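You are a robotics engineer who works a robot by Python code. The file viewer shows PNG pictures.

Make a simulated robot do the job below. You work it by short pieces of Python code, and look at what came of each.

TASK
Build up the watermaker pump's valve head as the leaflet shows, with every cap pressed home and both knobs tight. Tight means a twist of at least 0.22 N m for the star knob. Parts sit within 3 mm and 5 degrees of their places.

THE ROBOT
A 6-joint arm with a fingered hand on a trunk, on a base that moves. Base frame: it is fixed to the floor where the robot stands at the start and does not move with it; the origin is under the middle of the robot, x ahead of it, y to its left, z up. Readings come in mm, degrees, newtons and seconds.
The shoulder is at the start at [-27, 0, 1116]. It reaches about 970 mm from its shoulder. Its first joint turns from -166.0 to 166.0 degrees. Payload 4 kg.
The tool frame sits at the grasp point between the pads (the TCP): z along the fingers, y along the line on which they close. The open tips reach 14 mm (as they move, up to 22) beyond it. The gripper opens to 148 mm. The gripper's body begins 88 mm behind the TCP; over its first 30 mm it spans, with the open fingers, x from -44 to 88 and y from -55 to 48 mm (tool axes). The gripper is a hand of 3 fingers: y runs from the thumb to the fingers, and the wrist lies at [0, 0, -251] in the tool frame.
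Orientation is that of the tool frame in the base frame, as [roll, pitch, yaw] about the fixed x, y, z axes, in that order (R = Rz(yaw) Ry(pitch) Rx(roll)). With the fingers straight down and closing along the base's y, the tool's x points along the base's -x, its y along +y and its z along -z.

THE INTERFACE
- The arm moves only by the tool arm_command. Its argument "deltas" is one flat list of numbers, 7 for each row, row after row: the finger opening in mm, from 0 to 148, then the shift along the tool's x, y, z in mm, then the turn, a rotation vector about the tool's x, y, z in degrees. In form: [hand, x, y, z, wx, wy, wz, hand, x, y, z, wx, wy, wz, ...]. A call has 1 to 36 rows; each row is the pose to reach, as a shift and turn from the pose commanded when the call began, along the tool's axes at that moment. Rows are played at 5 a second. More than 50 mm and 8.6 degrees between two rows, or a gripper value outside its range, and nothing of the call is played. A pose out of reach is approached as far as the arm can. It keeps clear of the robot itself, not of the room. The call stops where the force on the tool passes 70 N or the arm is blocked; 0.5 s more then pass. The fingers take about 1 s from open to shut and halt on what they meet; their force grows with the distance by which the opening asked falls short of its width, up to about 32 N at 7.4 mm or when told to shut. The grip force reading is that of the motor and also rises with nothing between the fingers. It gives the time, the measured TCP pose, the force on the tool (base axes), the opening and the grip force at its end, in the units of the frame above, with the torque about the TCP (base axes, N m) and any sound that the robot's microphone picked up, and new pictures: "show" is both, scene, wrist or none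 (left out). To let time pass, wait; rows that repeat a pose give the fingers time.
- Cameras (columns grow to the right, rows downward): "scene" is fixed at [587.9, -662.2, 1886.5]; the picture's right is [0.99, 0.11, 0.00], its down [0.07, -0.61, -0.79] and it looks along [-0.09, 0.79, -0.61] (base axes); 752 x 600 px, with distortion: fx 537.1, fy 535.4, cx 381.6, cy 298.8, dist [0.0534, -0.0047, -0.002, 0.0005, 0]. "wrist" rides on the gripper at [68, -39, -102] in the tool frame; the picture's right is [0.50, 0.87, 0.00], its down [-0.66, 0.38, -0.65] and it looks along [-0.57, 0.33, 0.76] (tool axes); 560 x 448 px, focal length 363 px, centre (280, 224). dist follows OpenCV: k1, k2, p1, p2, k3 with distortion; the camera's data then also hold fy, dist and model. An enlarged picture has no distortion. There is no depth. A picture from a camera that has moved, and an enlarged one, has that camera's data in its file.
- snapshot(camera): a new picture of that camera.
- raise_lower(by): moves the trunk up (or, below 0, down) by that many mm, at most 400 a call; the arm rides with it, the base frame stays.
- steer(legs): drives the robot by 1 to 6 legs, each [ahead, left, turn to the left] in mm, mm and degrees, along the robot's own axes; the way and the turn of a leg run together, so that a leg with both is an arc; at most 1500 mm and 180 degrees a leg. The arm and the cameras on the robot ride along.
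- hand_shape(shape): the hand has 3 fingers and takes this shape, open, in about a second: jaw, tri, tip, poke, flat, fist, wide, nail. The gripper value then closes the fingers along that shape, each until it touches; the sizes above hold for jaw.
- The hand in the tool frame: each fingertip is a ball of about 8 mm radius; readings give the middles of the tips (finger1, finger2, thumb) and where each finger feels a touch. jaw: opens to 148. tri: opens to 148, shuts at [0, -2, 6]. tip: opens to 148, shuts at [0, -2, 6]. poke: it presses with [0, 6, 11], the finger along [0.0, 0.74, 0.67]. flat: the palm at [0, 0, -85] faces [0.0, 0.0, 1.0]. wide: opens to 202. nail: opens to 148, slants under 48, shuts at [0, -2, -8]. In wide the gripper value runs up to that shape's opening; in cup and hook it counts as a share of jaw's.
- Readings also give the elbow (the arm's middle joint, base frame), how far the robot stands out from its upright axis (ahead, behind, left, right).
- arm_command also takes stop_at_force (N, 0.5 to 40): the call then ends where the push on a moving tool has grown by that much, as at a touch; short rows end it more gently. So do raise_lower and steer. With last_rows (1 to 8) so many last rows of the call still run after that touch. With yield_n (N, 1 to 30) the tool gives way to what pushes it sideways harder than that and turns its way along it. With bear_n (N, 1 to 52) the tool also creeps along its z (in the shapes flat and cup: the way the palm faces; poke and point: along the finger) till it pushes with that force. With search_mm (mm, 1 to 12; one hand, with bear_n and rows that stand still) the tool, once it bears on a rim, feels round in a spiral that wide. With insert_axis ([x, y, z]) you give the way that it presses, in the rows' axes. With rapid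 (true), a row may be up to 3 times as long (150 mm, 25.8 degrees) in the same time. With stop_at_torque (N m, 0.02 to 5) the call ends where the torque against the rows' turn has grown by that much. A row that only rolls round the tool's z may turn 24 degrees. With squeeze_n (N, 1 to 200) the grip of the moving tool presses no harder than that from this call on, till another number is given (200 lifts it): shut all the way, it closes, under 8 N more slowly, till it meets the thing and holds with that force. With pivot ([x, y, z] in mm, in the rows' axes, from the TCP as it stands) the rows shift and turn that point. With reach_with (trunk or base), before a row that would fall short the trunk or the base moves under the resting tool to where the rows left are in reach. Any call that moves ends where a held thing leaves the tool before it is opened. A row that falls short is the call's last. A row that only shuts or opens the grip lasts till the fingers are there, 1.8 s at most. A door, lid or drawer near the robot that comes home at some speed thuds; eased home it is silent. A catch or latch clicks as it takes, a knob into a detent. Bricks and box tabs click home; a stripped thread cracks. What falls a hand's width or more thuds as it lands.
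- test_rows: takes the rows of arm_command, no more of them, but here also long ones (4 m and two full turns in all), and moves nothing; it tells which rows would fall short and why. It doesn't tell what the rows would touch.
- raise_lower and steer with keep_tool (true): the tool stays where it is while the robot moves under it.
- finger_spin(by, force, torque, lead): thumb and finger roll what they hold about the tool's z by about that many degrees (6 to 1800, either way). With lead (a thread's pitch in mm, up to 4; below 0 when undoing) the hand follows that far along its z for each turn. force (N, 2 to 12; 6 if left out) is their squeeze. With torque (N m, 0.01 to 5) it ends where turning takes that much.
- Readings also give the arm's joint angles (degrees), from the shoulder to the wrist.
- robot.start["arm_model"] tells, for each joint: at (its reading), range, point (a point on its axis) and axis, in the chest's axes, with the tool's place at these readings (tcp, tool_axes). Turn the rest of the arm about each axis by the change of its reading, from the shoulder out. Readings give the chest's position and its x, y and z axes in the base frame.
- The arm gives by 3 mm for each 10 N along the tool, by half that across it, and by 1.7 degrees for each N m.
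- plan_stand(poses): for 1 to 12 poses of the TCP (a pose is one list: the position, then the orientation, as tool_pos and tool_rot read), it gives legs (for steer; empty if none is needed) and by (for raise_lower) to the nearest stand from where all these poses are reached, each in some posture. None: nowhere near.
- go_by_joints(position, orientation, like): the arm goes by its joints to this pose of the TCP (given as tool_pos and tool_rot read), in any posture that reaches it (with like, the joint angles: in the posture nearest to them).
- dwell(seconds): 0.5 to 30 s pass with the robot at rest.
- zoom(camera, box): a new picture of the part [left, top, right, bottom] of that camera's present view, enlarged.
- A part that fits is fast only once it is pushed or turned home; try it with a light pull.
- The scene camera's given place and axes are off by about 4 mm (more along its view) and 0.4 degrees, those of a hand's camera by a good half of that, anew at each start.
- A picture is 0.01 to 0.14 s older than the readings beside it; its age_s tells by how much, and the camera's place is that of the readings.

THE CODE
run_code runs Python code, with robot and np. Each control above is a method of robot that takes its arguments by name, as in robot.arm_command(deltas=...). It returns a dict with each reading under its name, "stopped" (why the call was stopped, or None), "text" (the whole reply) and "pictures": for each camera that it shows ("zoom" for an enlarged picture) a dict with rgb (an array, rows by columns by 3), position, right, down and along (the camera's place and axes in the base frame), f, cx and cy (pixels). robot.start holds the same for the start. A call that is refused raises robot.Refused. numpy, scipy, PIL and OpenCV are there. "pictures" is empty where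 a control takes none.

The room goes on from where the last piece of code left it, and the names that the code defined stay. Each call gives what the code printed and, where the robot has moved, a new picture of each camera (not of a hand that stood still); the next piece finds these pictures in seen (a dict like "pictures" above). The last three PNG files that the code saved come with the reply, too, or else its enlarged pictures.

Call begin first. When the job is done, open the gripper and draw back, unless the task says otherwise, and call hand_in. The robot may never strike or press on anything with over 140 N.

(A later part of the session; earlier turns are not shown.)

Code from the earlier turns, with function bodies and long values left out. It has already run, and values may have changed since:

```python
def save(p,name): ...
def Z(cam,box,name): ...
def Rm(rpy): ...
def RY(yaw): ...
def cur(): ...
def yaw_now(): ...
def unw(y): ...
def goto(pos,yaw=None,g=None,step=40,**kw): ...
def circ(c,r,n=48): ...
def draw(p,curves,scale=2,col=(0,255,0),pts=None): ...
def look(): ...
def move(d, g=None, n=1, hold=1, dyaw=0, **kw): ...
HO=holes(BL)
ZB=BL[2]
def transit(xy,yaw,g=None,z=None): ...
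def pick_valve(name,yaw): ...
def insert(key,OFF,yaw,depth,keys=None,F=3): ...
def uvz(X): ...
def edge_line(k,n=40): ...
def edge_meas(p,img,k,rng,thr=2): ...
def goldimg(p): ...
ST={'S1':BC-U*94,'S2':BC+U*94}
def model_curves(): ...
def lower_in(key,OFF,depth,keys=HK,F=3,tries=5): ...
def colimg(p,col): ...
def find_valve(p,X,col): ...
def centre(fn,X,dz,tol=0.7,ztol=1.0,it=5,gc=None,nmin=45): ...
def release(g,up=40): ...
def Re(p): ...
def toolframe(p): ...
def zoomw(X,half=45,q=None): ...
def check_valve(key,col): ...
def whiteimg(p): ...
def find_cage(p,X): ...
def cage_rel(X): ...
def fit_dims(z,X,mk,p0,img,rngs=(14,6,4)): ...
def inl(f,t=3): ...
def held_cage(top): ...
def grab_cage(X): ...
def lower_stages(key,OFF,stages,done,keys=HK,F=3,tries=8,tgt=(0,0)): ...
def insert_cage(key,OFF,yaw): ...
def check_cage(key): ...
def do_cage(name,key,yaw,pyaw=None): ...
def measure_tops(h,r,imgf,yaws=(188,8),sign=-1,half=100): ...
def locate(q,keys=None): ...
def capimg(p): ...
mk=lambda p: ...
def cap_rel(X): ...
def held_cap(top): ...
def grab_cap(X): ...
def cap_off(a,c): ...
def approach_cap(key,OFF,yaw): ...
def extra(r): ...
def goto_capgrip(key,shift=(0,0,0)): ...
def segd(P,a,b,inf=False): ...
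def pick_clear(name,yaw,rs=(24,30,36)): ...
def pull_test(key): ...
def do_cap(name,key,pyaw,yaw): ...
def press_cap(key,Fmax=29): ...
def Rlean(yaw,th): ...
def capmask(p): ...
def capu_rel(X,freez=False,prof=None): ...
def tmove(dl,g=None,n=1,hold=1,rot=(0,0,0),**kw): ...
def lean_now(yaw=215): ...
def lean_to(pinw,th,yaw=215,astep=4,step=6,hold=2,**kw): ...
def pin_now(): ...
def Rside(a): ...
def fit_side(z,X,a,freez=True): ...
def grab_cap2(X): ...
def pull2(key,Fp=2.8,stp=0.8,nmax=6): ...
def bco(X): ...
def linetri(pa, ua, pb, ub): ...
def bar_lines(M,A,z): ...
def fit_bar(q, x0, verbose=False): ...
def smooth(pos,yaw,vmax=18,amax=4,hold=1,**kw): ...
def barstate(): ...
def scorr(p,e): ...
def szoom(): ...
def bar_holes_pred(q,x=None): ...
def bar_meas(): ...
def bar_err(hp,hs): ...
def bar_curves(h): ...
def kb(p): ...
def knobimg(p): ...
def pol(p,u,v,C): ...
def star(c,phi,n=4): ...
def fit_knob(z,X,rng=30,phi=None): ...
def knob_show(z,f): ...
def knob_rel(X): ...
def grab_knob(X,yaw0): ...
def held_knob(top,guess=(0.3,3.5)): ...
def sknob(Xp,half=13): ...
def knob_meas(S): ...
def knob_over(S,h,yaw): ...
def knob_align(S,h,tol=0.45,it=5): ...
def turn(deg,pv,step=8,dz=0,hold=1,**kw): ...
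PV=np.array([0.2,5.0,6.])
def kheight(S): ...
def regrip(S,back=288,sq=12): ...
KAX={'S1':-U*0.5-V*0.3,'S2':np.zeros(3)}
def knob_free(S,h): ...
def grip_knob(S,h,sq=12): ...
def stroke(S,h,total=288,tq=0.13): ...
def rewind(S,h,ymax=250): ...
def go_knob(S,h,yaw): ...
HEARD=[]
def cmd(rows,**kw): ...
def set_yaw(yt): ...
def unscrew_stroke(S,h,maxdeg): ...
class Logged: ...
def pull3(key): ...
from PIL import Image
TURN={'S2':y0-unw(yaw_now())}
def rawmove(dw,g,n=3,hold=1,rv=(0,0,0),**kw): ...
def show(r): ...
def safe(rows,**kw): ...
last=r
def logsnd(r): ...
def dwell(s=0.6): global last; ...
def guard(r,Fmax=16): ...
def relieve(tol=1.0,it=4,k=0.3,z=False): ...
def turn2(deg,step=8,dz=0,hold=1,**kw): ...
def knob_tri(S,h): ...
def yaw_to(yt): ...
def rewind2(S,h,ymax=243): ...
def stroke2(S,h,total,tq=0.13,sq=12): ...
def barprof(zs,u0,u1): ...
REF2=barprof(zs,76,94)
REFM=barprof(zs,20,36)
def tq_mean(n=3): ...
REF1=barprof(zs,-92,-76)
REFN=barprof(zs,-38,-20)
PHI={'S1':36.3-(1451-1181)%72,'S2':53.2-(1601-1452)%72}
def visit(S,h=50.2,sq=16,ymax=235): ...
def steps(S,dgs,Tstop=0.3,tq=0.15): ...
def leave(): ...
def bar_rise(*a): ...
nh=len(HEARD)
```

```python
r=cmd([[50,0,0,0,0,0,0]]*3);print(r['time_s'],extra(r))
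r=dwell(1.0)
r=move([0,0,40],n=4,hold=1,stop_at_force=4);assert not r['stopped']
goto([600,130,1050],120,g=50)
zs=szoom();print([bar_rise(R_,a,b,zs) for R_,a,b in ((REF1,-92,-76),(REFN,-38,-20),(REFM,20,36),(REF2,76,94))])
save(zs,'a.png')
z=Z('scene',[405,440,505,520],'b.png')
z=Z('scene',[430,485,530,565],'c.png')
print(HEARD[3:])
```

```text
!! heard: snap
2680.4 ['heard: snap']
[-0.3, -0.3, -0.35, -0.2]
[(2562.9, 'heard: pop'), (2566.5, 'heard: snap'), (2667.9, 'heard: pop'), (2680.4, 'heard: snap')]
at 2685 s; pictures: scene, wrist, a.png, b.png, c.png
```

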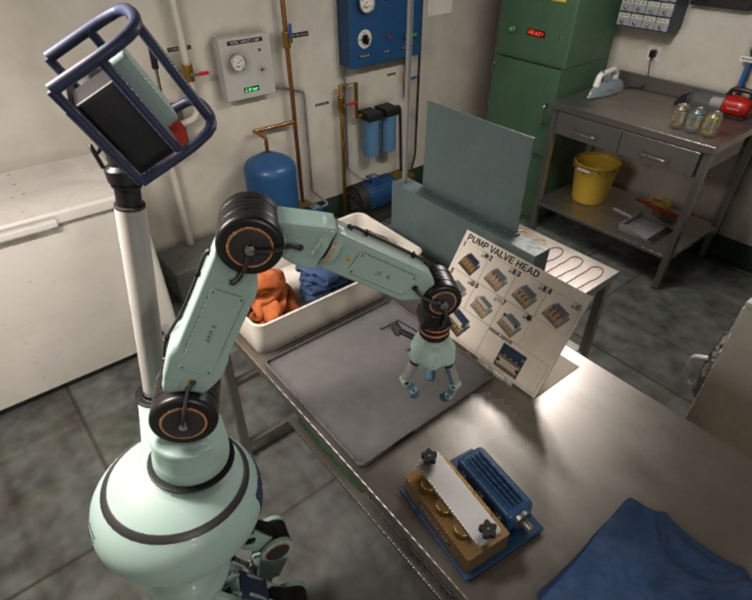

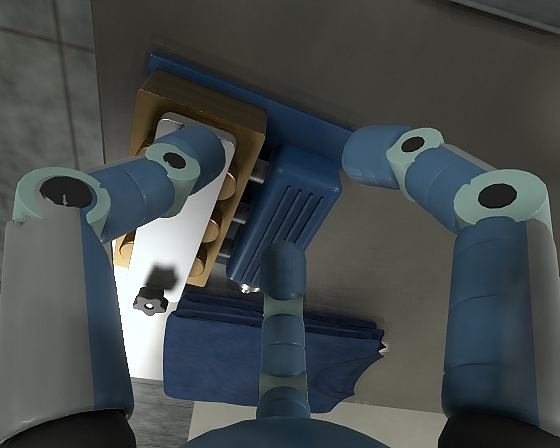

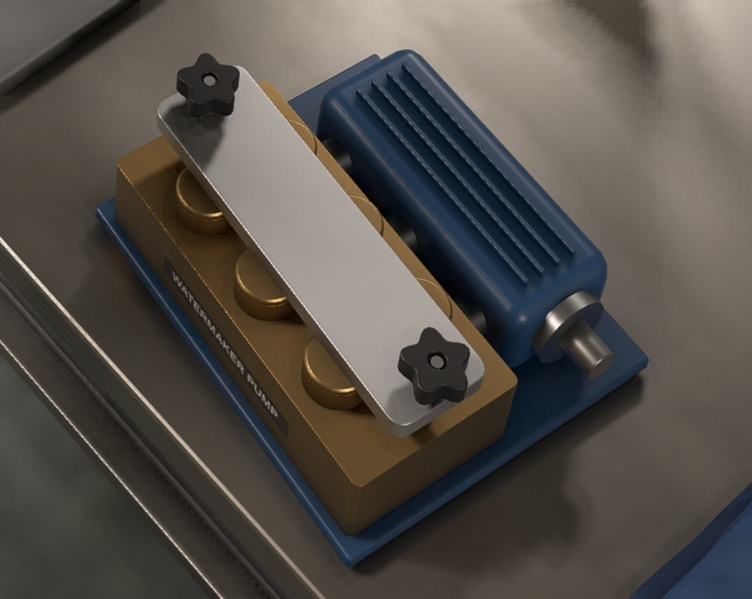

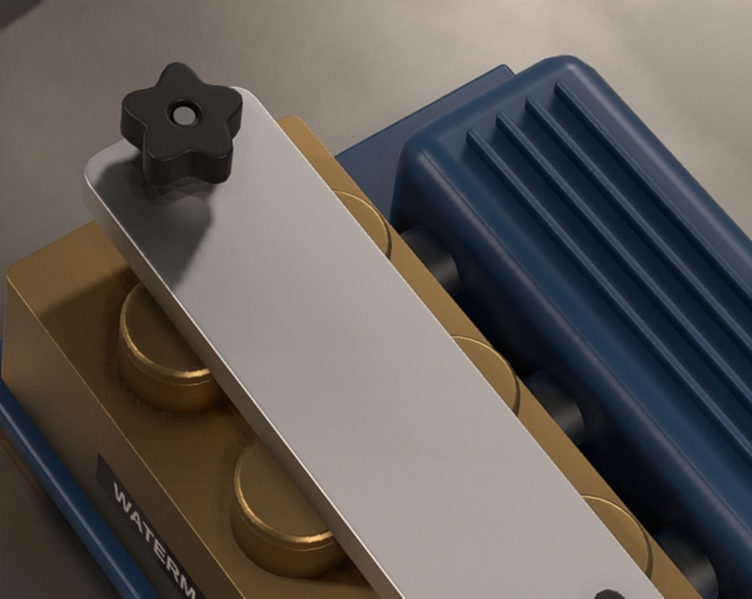

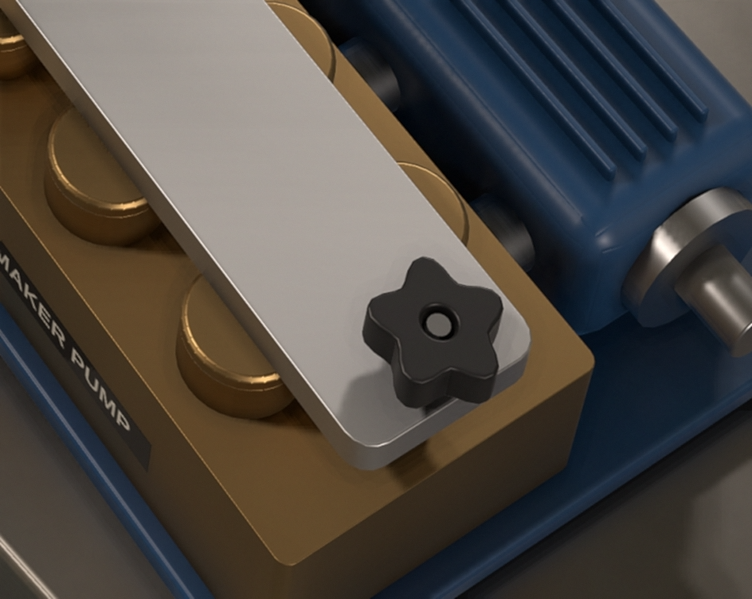

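```python
def visit2(S,h=50.0,sq=22,ymax=200):
    yw=PHI[S]-90+72*np.floor((ymax-(PHI[S]-90))/72)
    P=ST[S]+KAX[S]-RY(yw)@(PV*[1,1,0]);p,_=cur()
    if np.linalg.norm((p-P)[:2])>15: transit(P,yw,g=50,z=ZB+110)
    goto(P+[0,0,h+26],yw,g=50);move([0,0,0],hold=1)
    for i in range(6):
        q=look();R,t=toolframe(q);Xp=ST[S]+KAX[S]+[0,0,h];z=zoomw(Xp-[0,0,4],80,q);f=fit_knob(z,Xp,rng=15)
        X=(f['X']+f['Xs'])/2;assert np.linalg.norm(X-Xp)<4 and f['n']>30,(X-Xp,f)
        d=X-(t+R@PV);d[2]=ZB+h-0.3-t[2];e=(f['phi']-90-unw(yaw_now())+36)%72-36;PHI[S]=f['phi']
        if np.linalg.norm(d[:2])<1.0 and abs(d[2])<1.0 and abs(e)<4: break
        if abs(e)>=4: turn2(-e,hold=1)
        r=move(d*[0.85,0.85,1],n=4 if abs(d[2])>8 else 1,hold=2,stop_at_force=4);assert not r['stopped']
    print('visit',S,d.round(1),round(e,1),'phi',round(PHI[S],1))
    r=cmd([[0,0,0,0,0,0,0]]*3,squeeze_n=7.5);r=cmd([[0,0,0,0,0,0,0]]*2,squeeze_n=sq);guard(r)
    print('  grip',r['tool_rot'][2],r['opening'],r['mean force'],r['moment'])
def phi_now(S,h=50.0):
    q=look();Xp=ST[S]+KAX[S]+[0,0,h];z=zoomw(Xp-[0,0,4],80,q);f=fit_knob(z,Xp,rng=15);return f['phi']
def steps2(S,dgs,Tstop,tq=0.45):
    p0=phi_now(S)
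    for dg in dgs:
        r,d=turn2(dg,step=3,dz=0,hold=2,stop_at_torque=tq)
        F=np.array(r['ft_force']);T0=r['moment'][2]-np.cross(Rm(r['tool_rot'])@np.array(PV)/1000,F)[2]
        T,F=tq_mean(1);p1=phi_now(S);dk=(p0-p1+20)%72-20;p0=p1;TURN[S]+=dk;PHI[S]=p1
        print(S,'hand',round(d,1),'knob',round(dk,1),round(TURN[S]),'STOP' if r['stopped'] else '',F.round(1),'T',round(T0,3),T,last['opening'])
        if np.hypot(F[0],F[1])>3.5 or abs(F[2])>5: relieve(2.0,it=1,z=True)
        if r['stopped'] or (T+T0)/2>Tstop or any('crack' in x[1] for x in HEARD): break
    return (T+T0)/2
PHI['S2']=51-22
visit2('S2');print(steps2('S2',[10]*9,Tstop=0.3));leave();dwell(1.0);print(HEARD[3:]);save(szoom(),'a.png')
```

```text
visit S2 [-0.3  0.3 -0.8] -0.4 phi 28.7
  grip 155.2 24.5 [-1.44, -1.1, -0.33] [-0.03, 0.01, 0.0]
S2 hand 9.4 knob 4.5 1695  [ 1.1 -2.7  0.3] T 0.244 0.252 23.7
S2 hand 10.3 knob 12.0 1707  [-0.7  0.  -2.2] T 0.282 0.277 23.6
S2 hand 9.9 knob 10.6 1718  [-1.3  0.4 -5.9] T 0.34 0.314 23.2
0.3270661784374498
[(2562.9, 'heard: pop'), (2566.5, 'heard: snap'), (2667.9, 'heard: pop'), (2680.4, 'heard: snap')]
at 2706 s; pictures: scene, wrist, a.png
```

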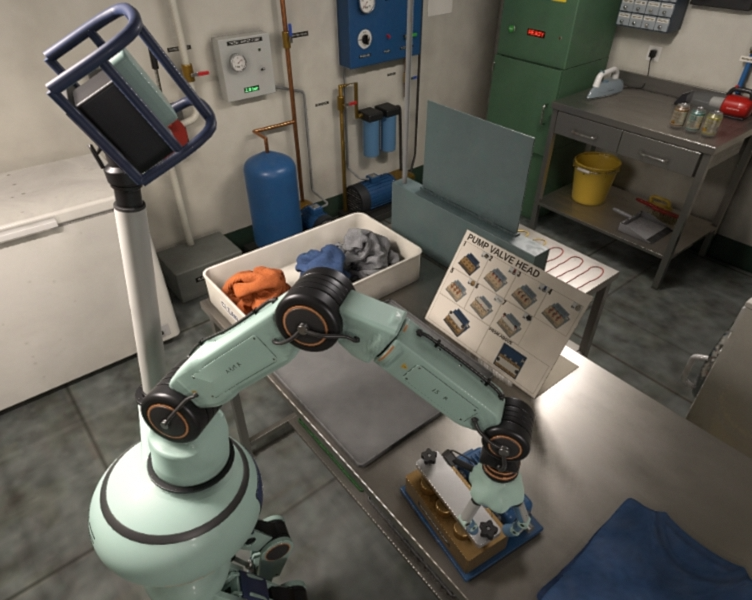

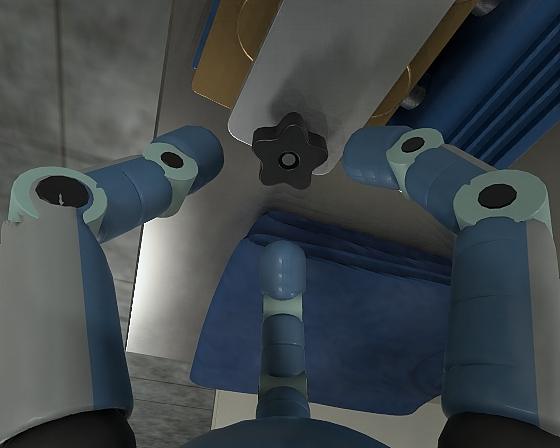

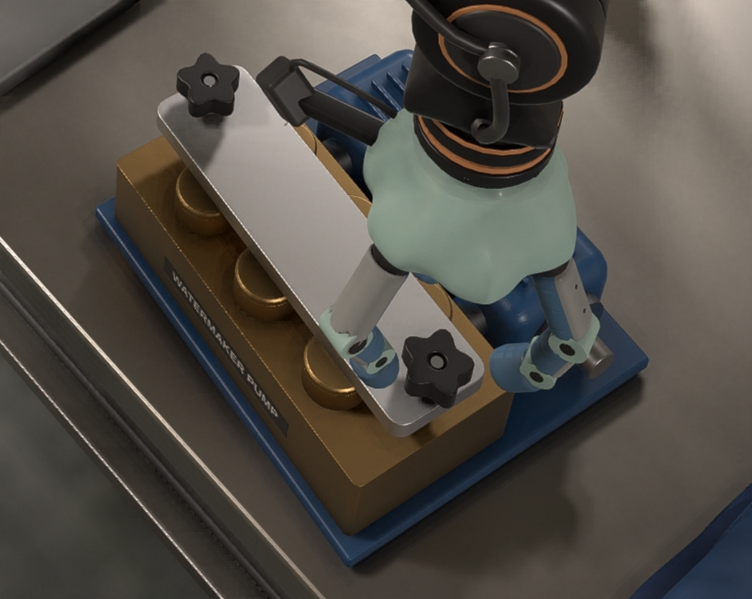

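```python
visit2('S1');print(steps2('S1',[9]*8,Tstop=0.36,tq=0.5));leave();dwell(1.0);print(HEARD[3:]);save(szoom(),'a.png')
```

```text
visit S1 [ 0.2 -0.2  0.8] 2.8 phi 28.1
  grip 151.5 26.0 [-1.36, -0.32, -0.04] [0.04, 0.01, 0.04]
S1 hand 8.7 knob 6.2 1557  [-1.7  0.2 -3.4] T 0.289 0.332 26.4
!! heard: pop
S1 hand 8.8 knob 9.6 1567  [-2.2  0.7 -3.6] T 0.373 0.349 26.4
0.3608669643503541
!! heard: snap
[(2562.9, 'heard: pop'), (2566.5, 'heard: snap'), (2667.9, 'heard: pop'), (2680.4, 'heard: snap'), (2718.8, 'heard: pop'), (2722.4, 'heard: snap')]
at 2725 s; pictures: scene, wrist, a.png
```

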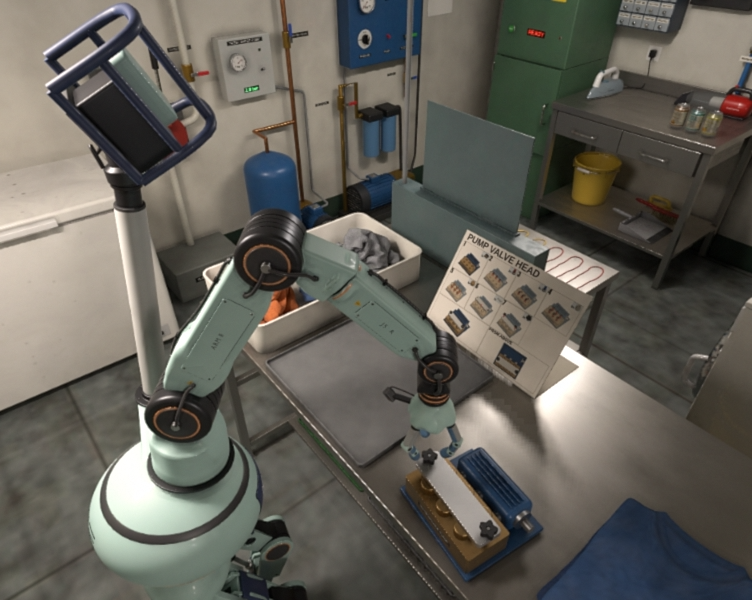

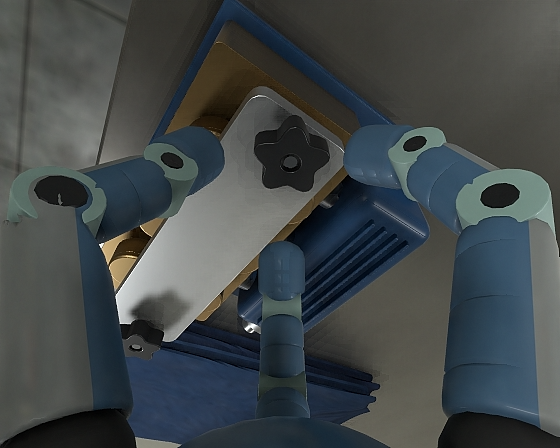

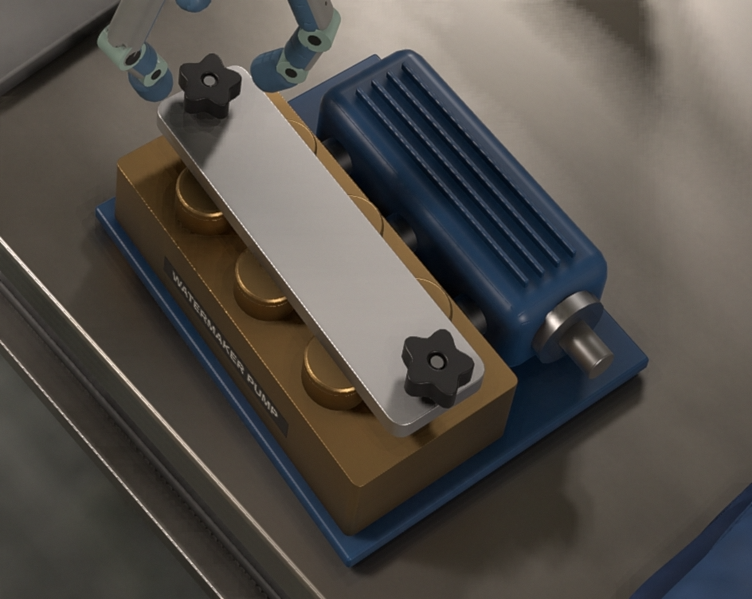

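```python
visit2('S2',sq=25);T2=steps2('S2',[8]*5,Tstop=0.41,tq=0.5);leave();dwell(1.0);print(T2,HEARD[3:])
if not any('crack' in x[1] for x in HEARD):
    visit2('S1',sq=25);T1=steps2('S1',[7]*5,Tstop=0.41,tq=0.5);leave();dwell(1.0);print(T1,HEARD[3:])
save(szoom(),'a.png')
```

```text
visit S2 [-0.2 -0.4  0.2] 1.4 phi 3.0
  grip -160.4 26.5 [-1.34, -0.23, -0.17] [0.01, 0.03, 0.0]
S2 hand 7.4 knob 0.1 1718  [ 1.2  3.  -0.9] T 0.263 0.31 26.3
S2 hand 7.7 knob 10.7 1728  [0.6 2.4 0.2] T 0.364 0.374 26.3
S2 hand 7.9 knob 8.6 1737  [-1.7  2.9  0.1] T 0.406 0.421 26.3
0.413654039666847 [(2562.9, 'heard: pop'), (2566.5, 'heard: snap'), (2667.9, 'heard: pop'), (2680.4, 'heard: snap'), (2718.8, 'heard: pop'), (2722.4, 'heard: snap')]
visit S1 [0.5 0.1 0.3] 1.3 phi 12.8
!! heard: pop, pop
  grip 137.5 26.0 [0.06, -0.36, 0.15] [-0.04, 0.01, 0.08]
S1 hand 6.6 knob 0.3 1567  [ 2.1 -5.9  0.1] T 0.286 0.389 25.6
S1 hand 6.8 knob 9.9 1577  [-1.7  3.2 -0.7] T 0.414 0.442 25.6
!! heard: snap, snap
0.42818971308201736 [(2562.9, 'heard: pop'), (2566.5, 'heard: snap'), (2667.9, 'heard: pop'), (2680.4, 'heard: snap'), (2718.8, 'heard: pop'), (2722.4, 'heard: snap'), (2755.3, 'heard: pop, pop'), (2765.4, 'heard: snap, snap')]
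at 2768 s; pictures: scene, wrist, a.png
```

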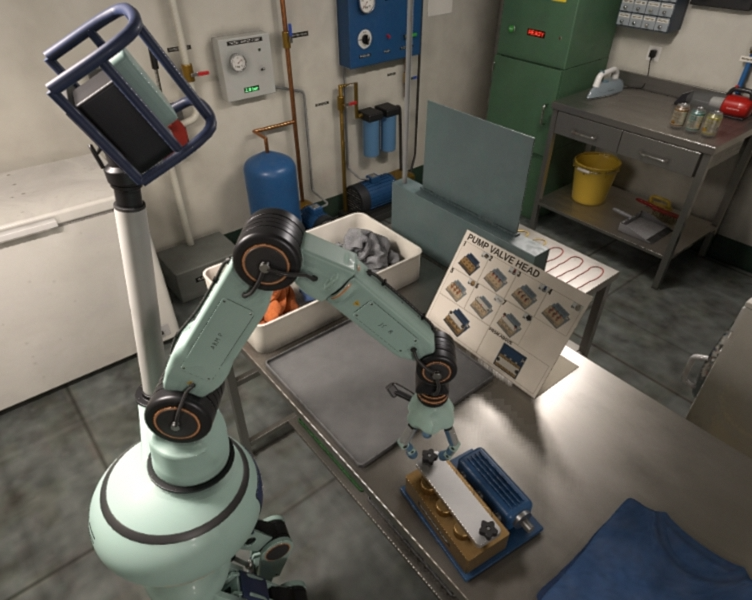

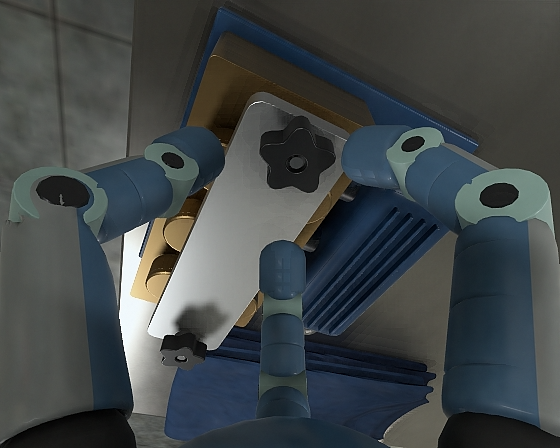

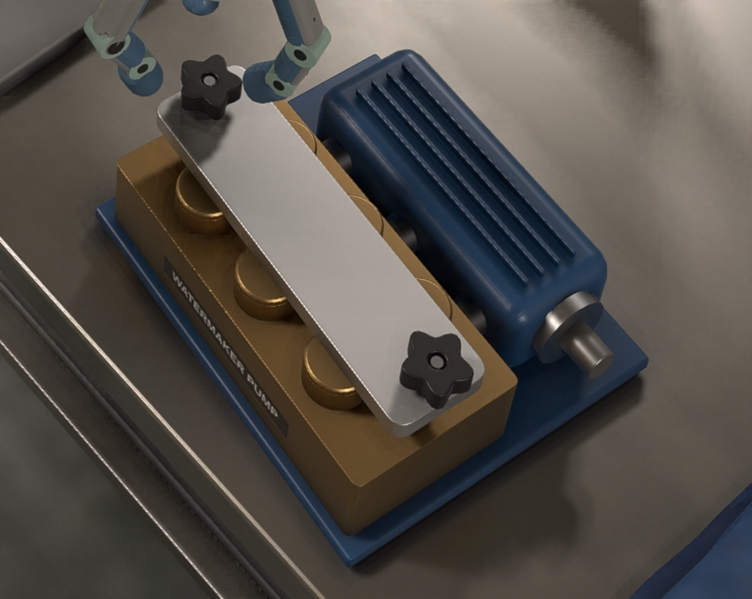

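```python
p,_=cur();goto([p[0],p[1],1030],None,g=50);goto([470,150,1120],120,g=110)
n0=len(HEARD);r=dwell(15);print(r['mean force'],HEARD[n0:],r['tool_pos'],r['opening'])
txt=' '.join(x[1] for x in HEARD[1:]);print('pops',txt.count('pop'),'snaps',txt.count('snap'),'cracks',txt.count('crack'))
zs=szoom();print([bar_rise(R_,a,b,zs) for R_,a,b in ((REF1,-92,-76),(REFN,-38,-20),(REFM,20,36),(REF2,76,94))])
for S in ('S1','S2'):
    _,c,n_=sknob(ST[S]+[0,0,50.0]);print(S,uvz(c)-uvz(ST[S]),n_)
Image.fromarray(draw(zs,bar_curves(30.3)+[circ(HO[k]+[0,0,18.3],16.3,40) for k in HO],scale=2)).save('a.png')
z=Z('scene',[420,225,600,405],'b.png')
now=robot.snapshot(camera='scene')['pictures']['scene']['rgb'];st0=robot.start['pictures']['scene']['rgb']
Image.fromarray(np.hstack([st0,now])).save('c.png')
```

```text
[0.0, 0.01, -0.08] [] [465.5, 148.7, 1118.7] 105.3
pops 6 snaps 6 cracks 0
[-0.2, -0.25, -0.4, -0.25]
S1 [-0.6  -0.25 50.  ] 26
S2 [ 0.89 -0.6  50.  ] 44
at 2786 s; pictures: scene, wrist, a.png, b.png, c.png
```

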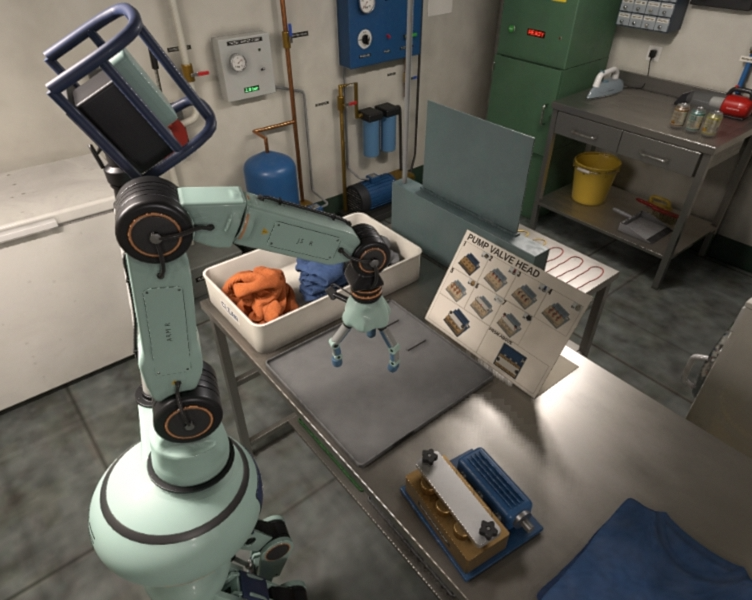

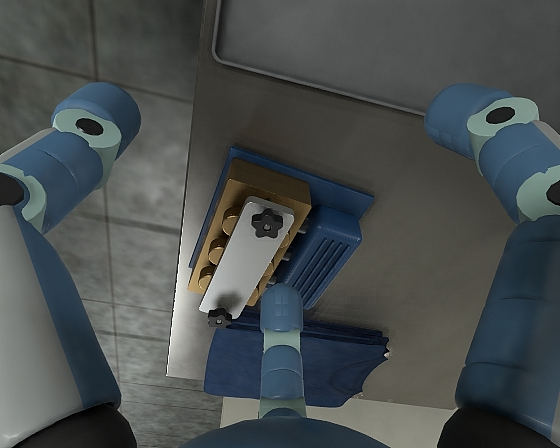

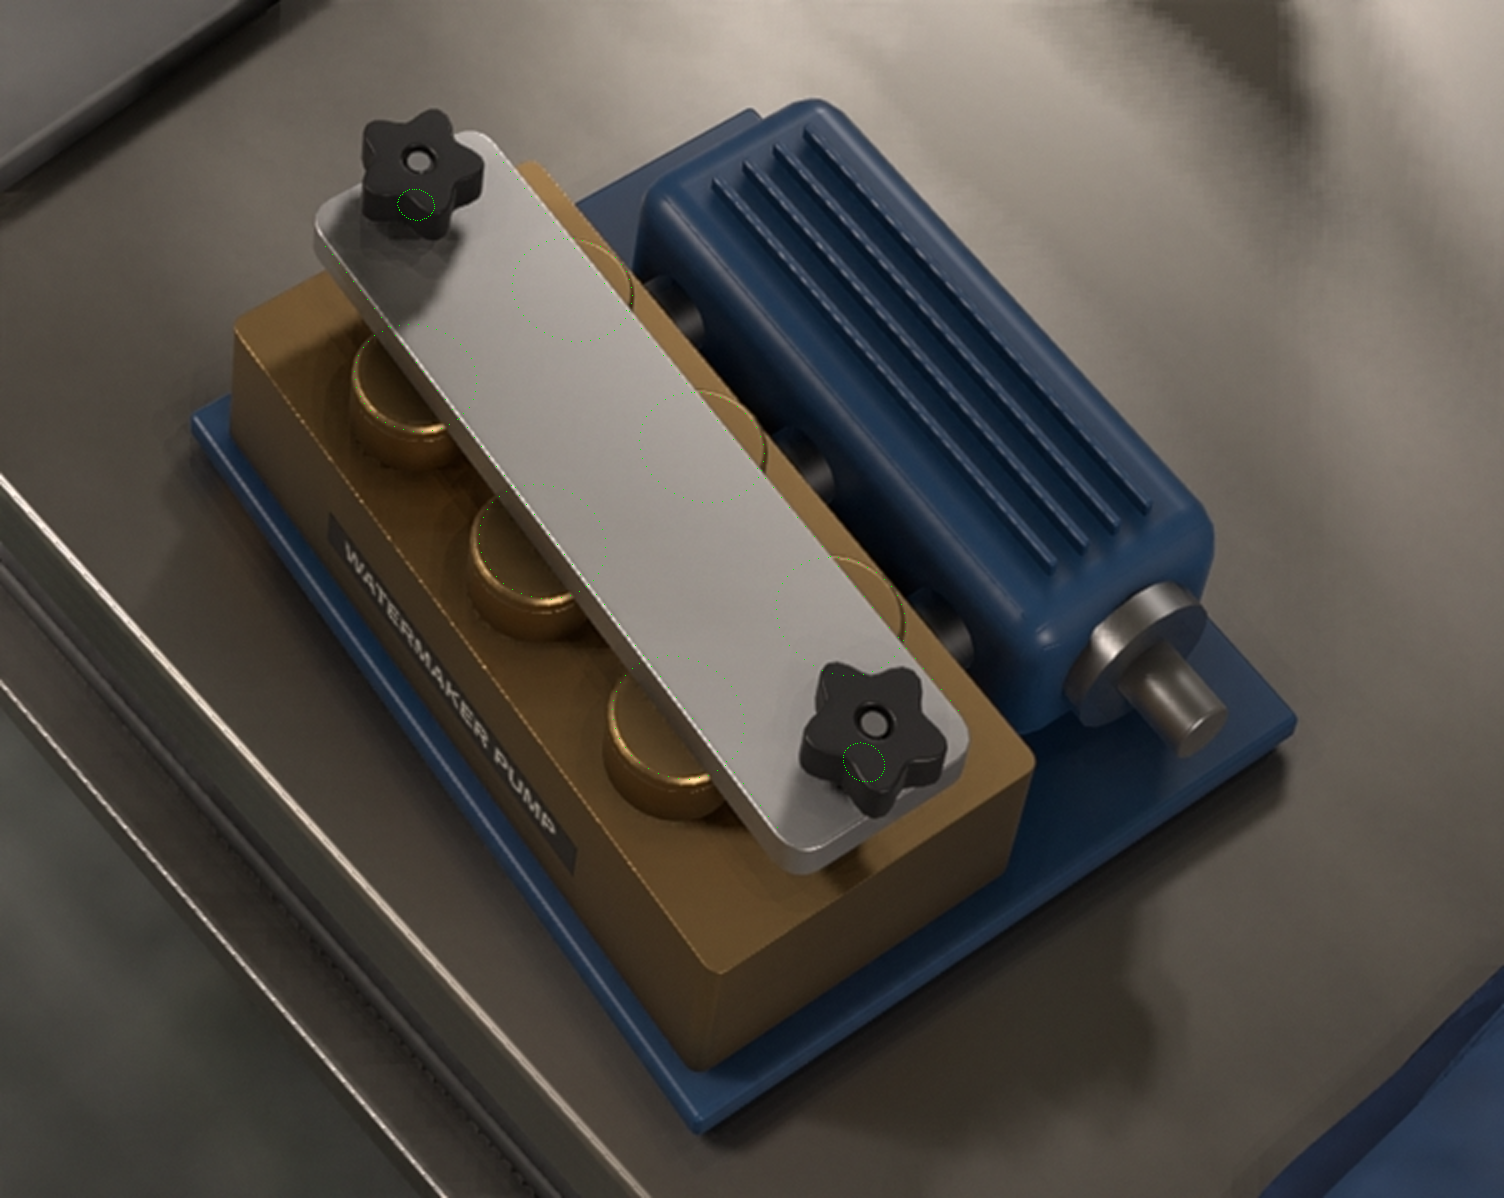

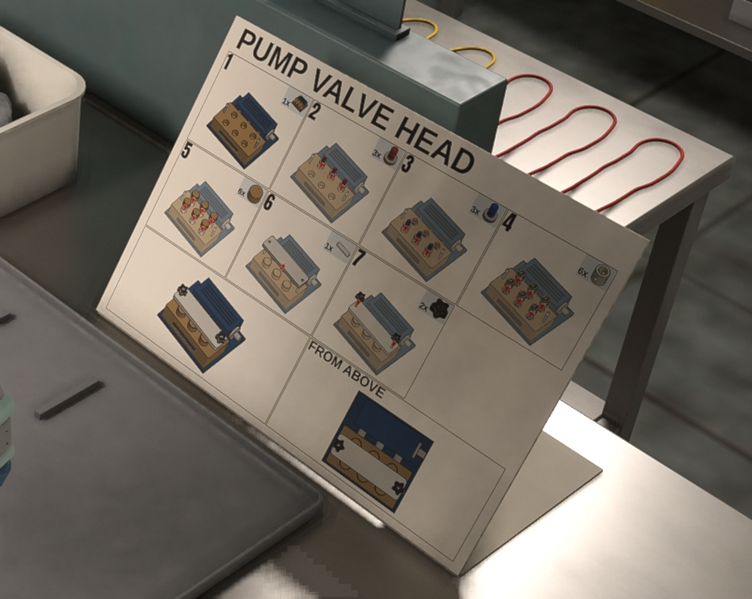

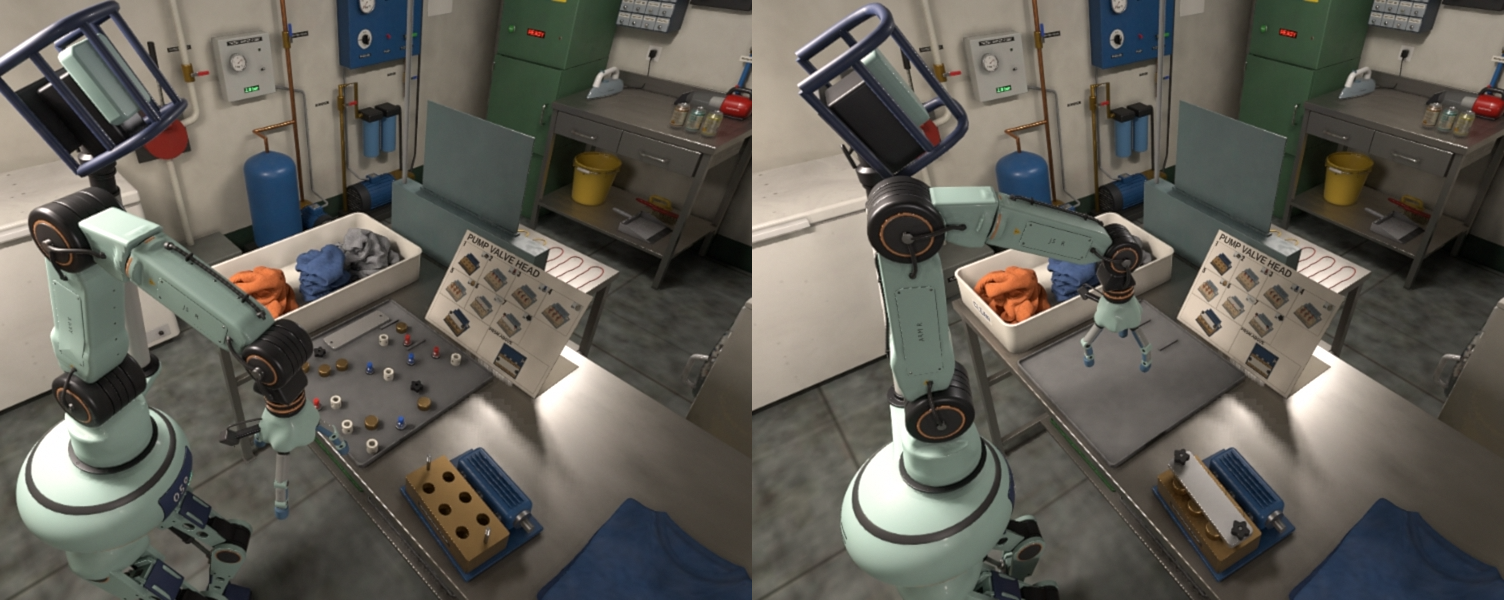

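Request:
hand_in()

```text
Handed in.
```

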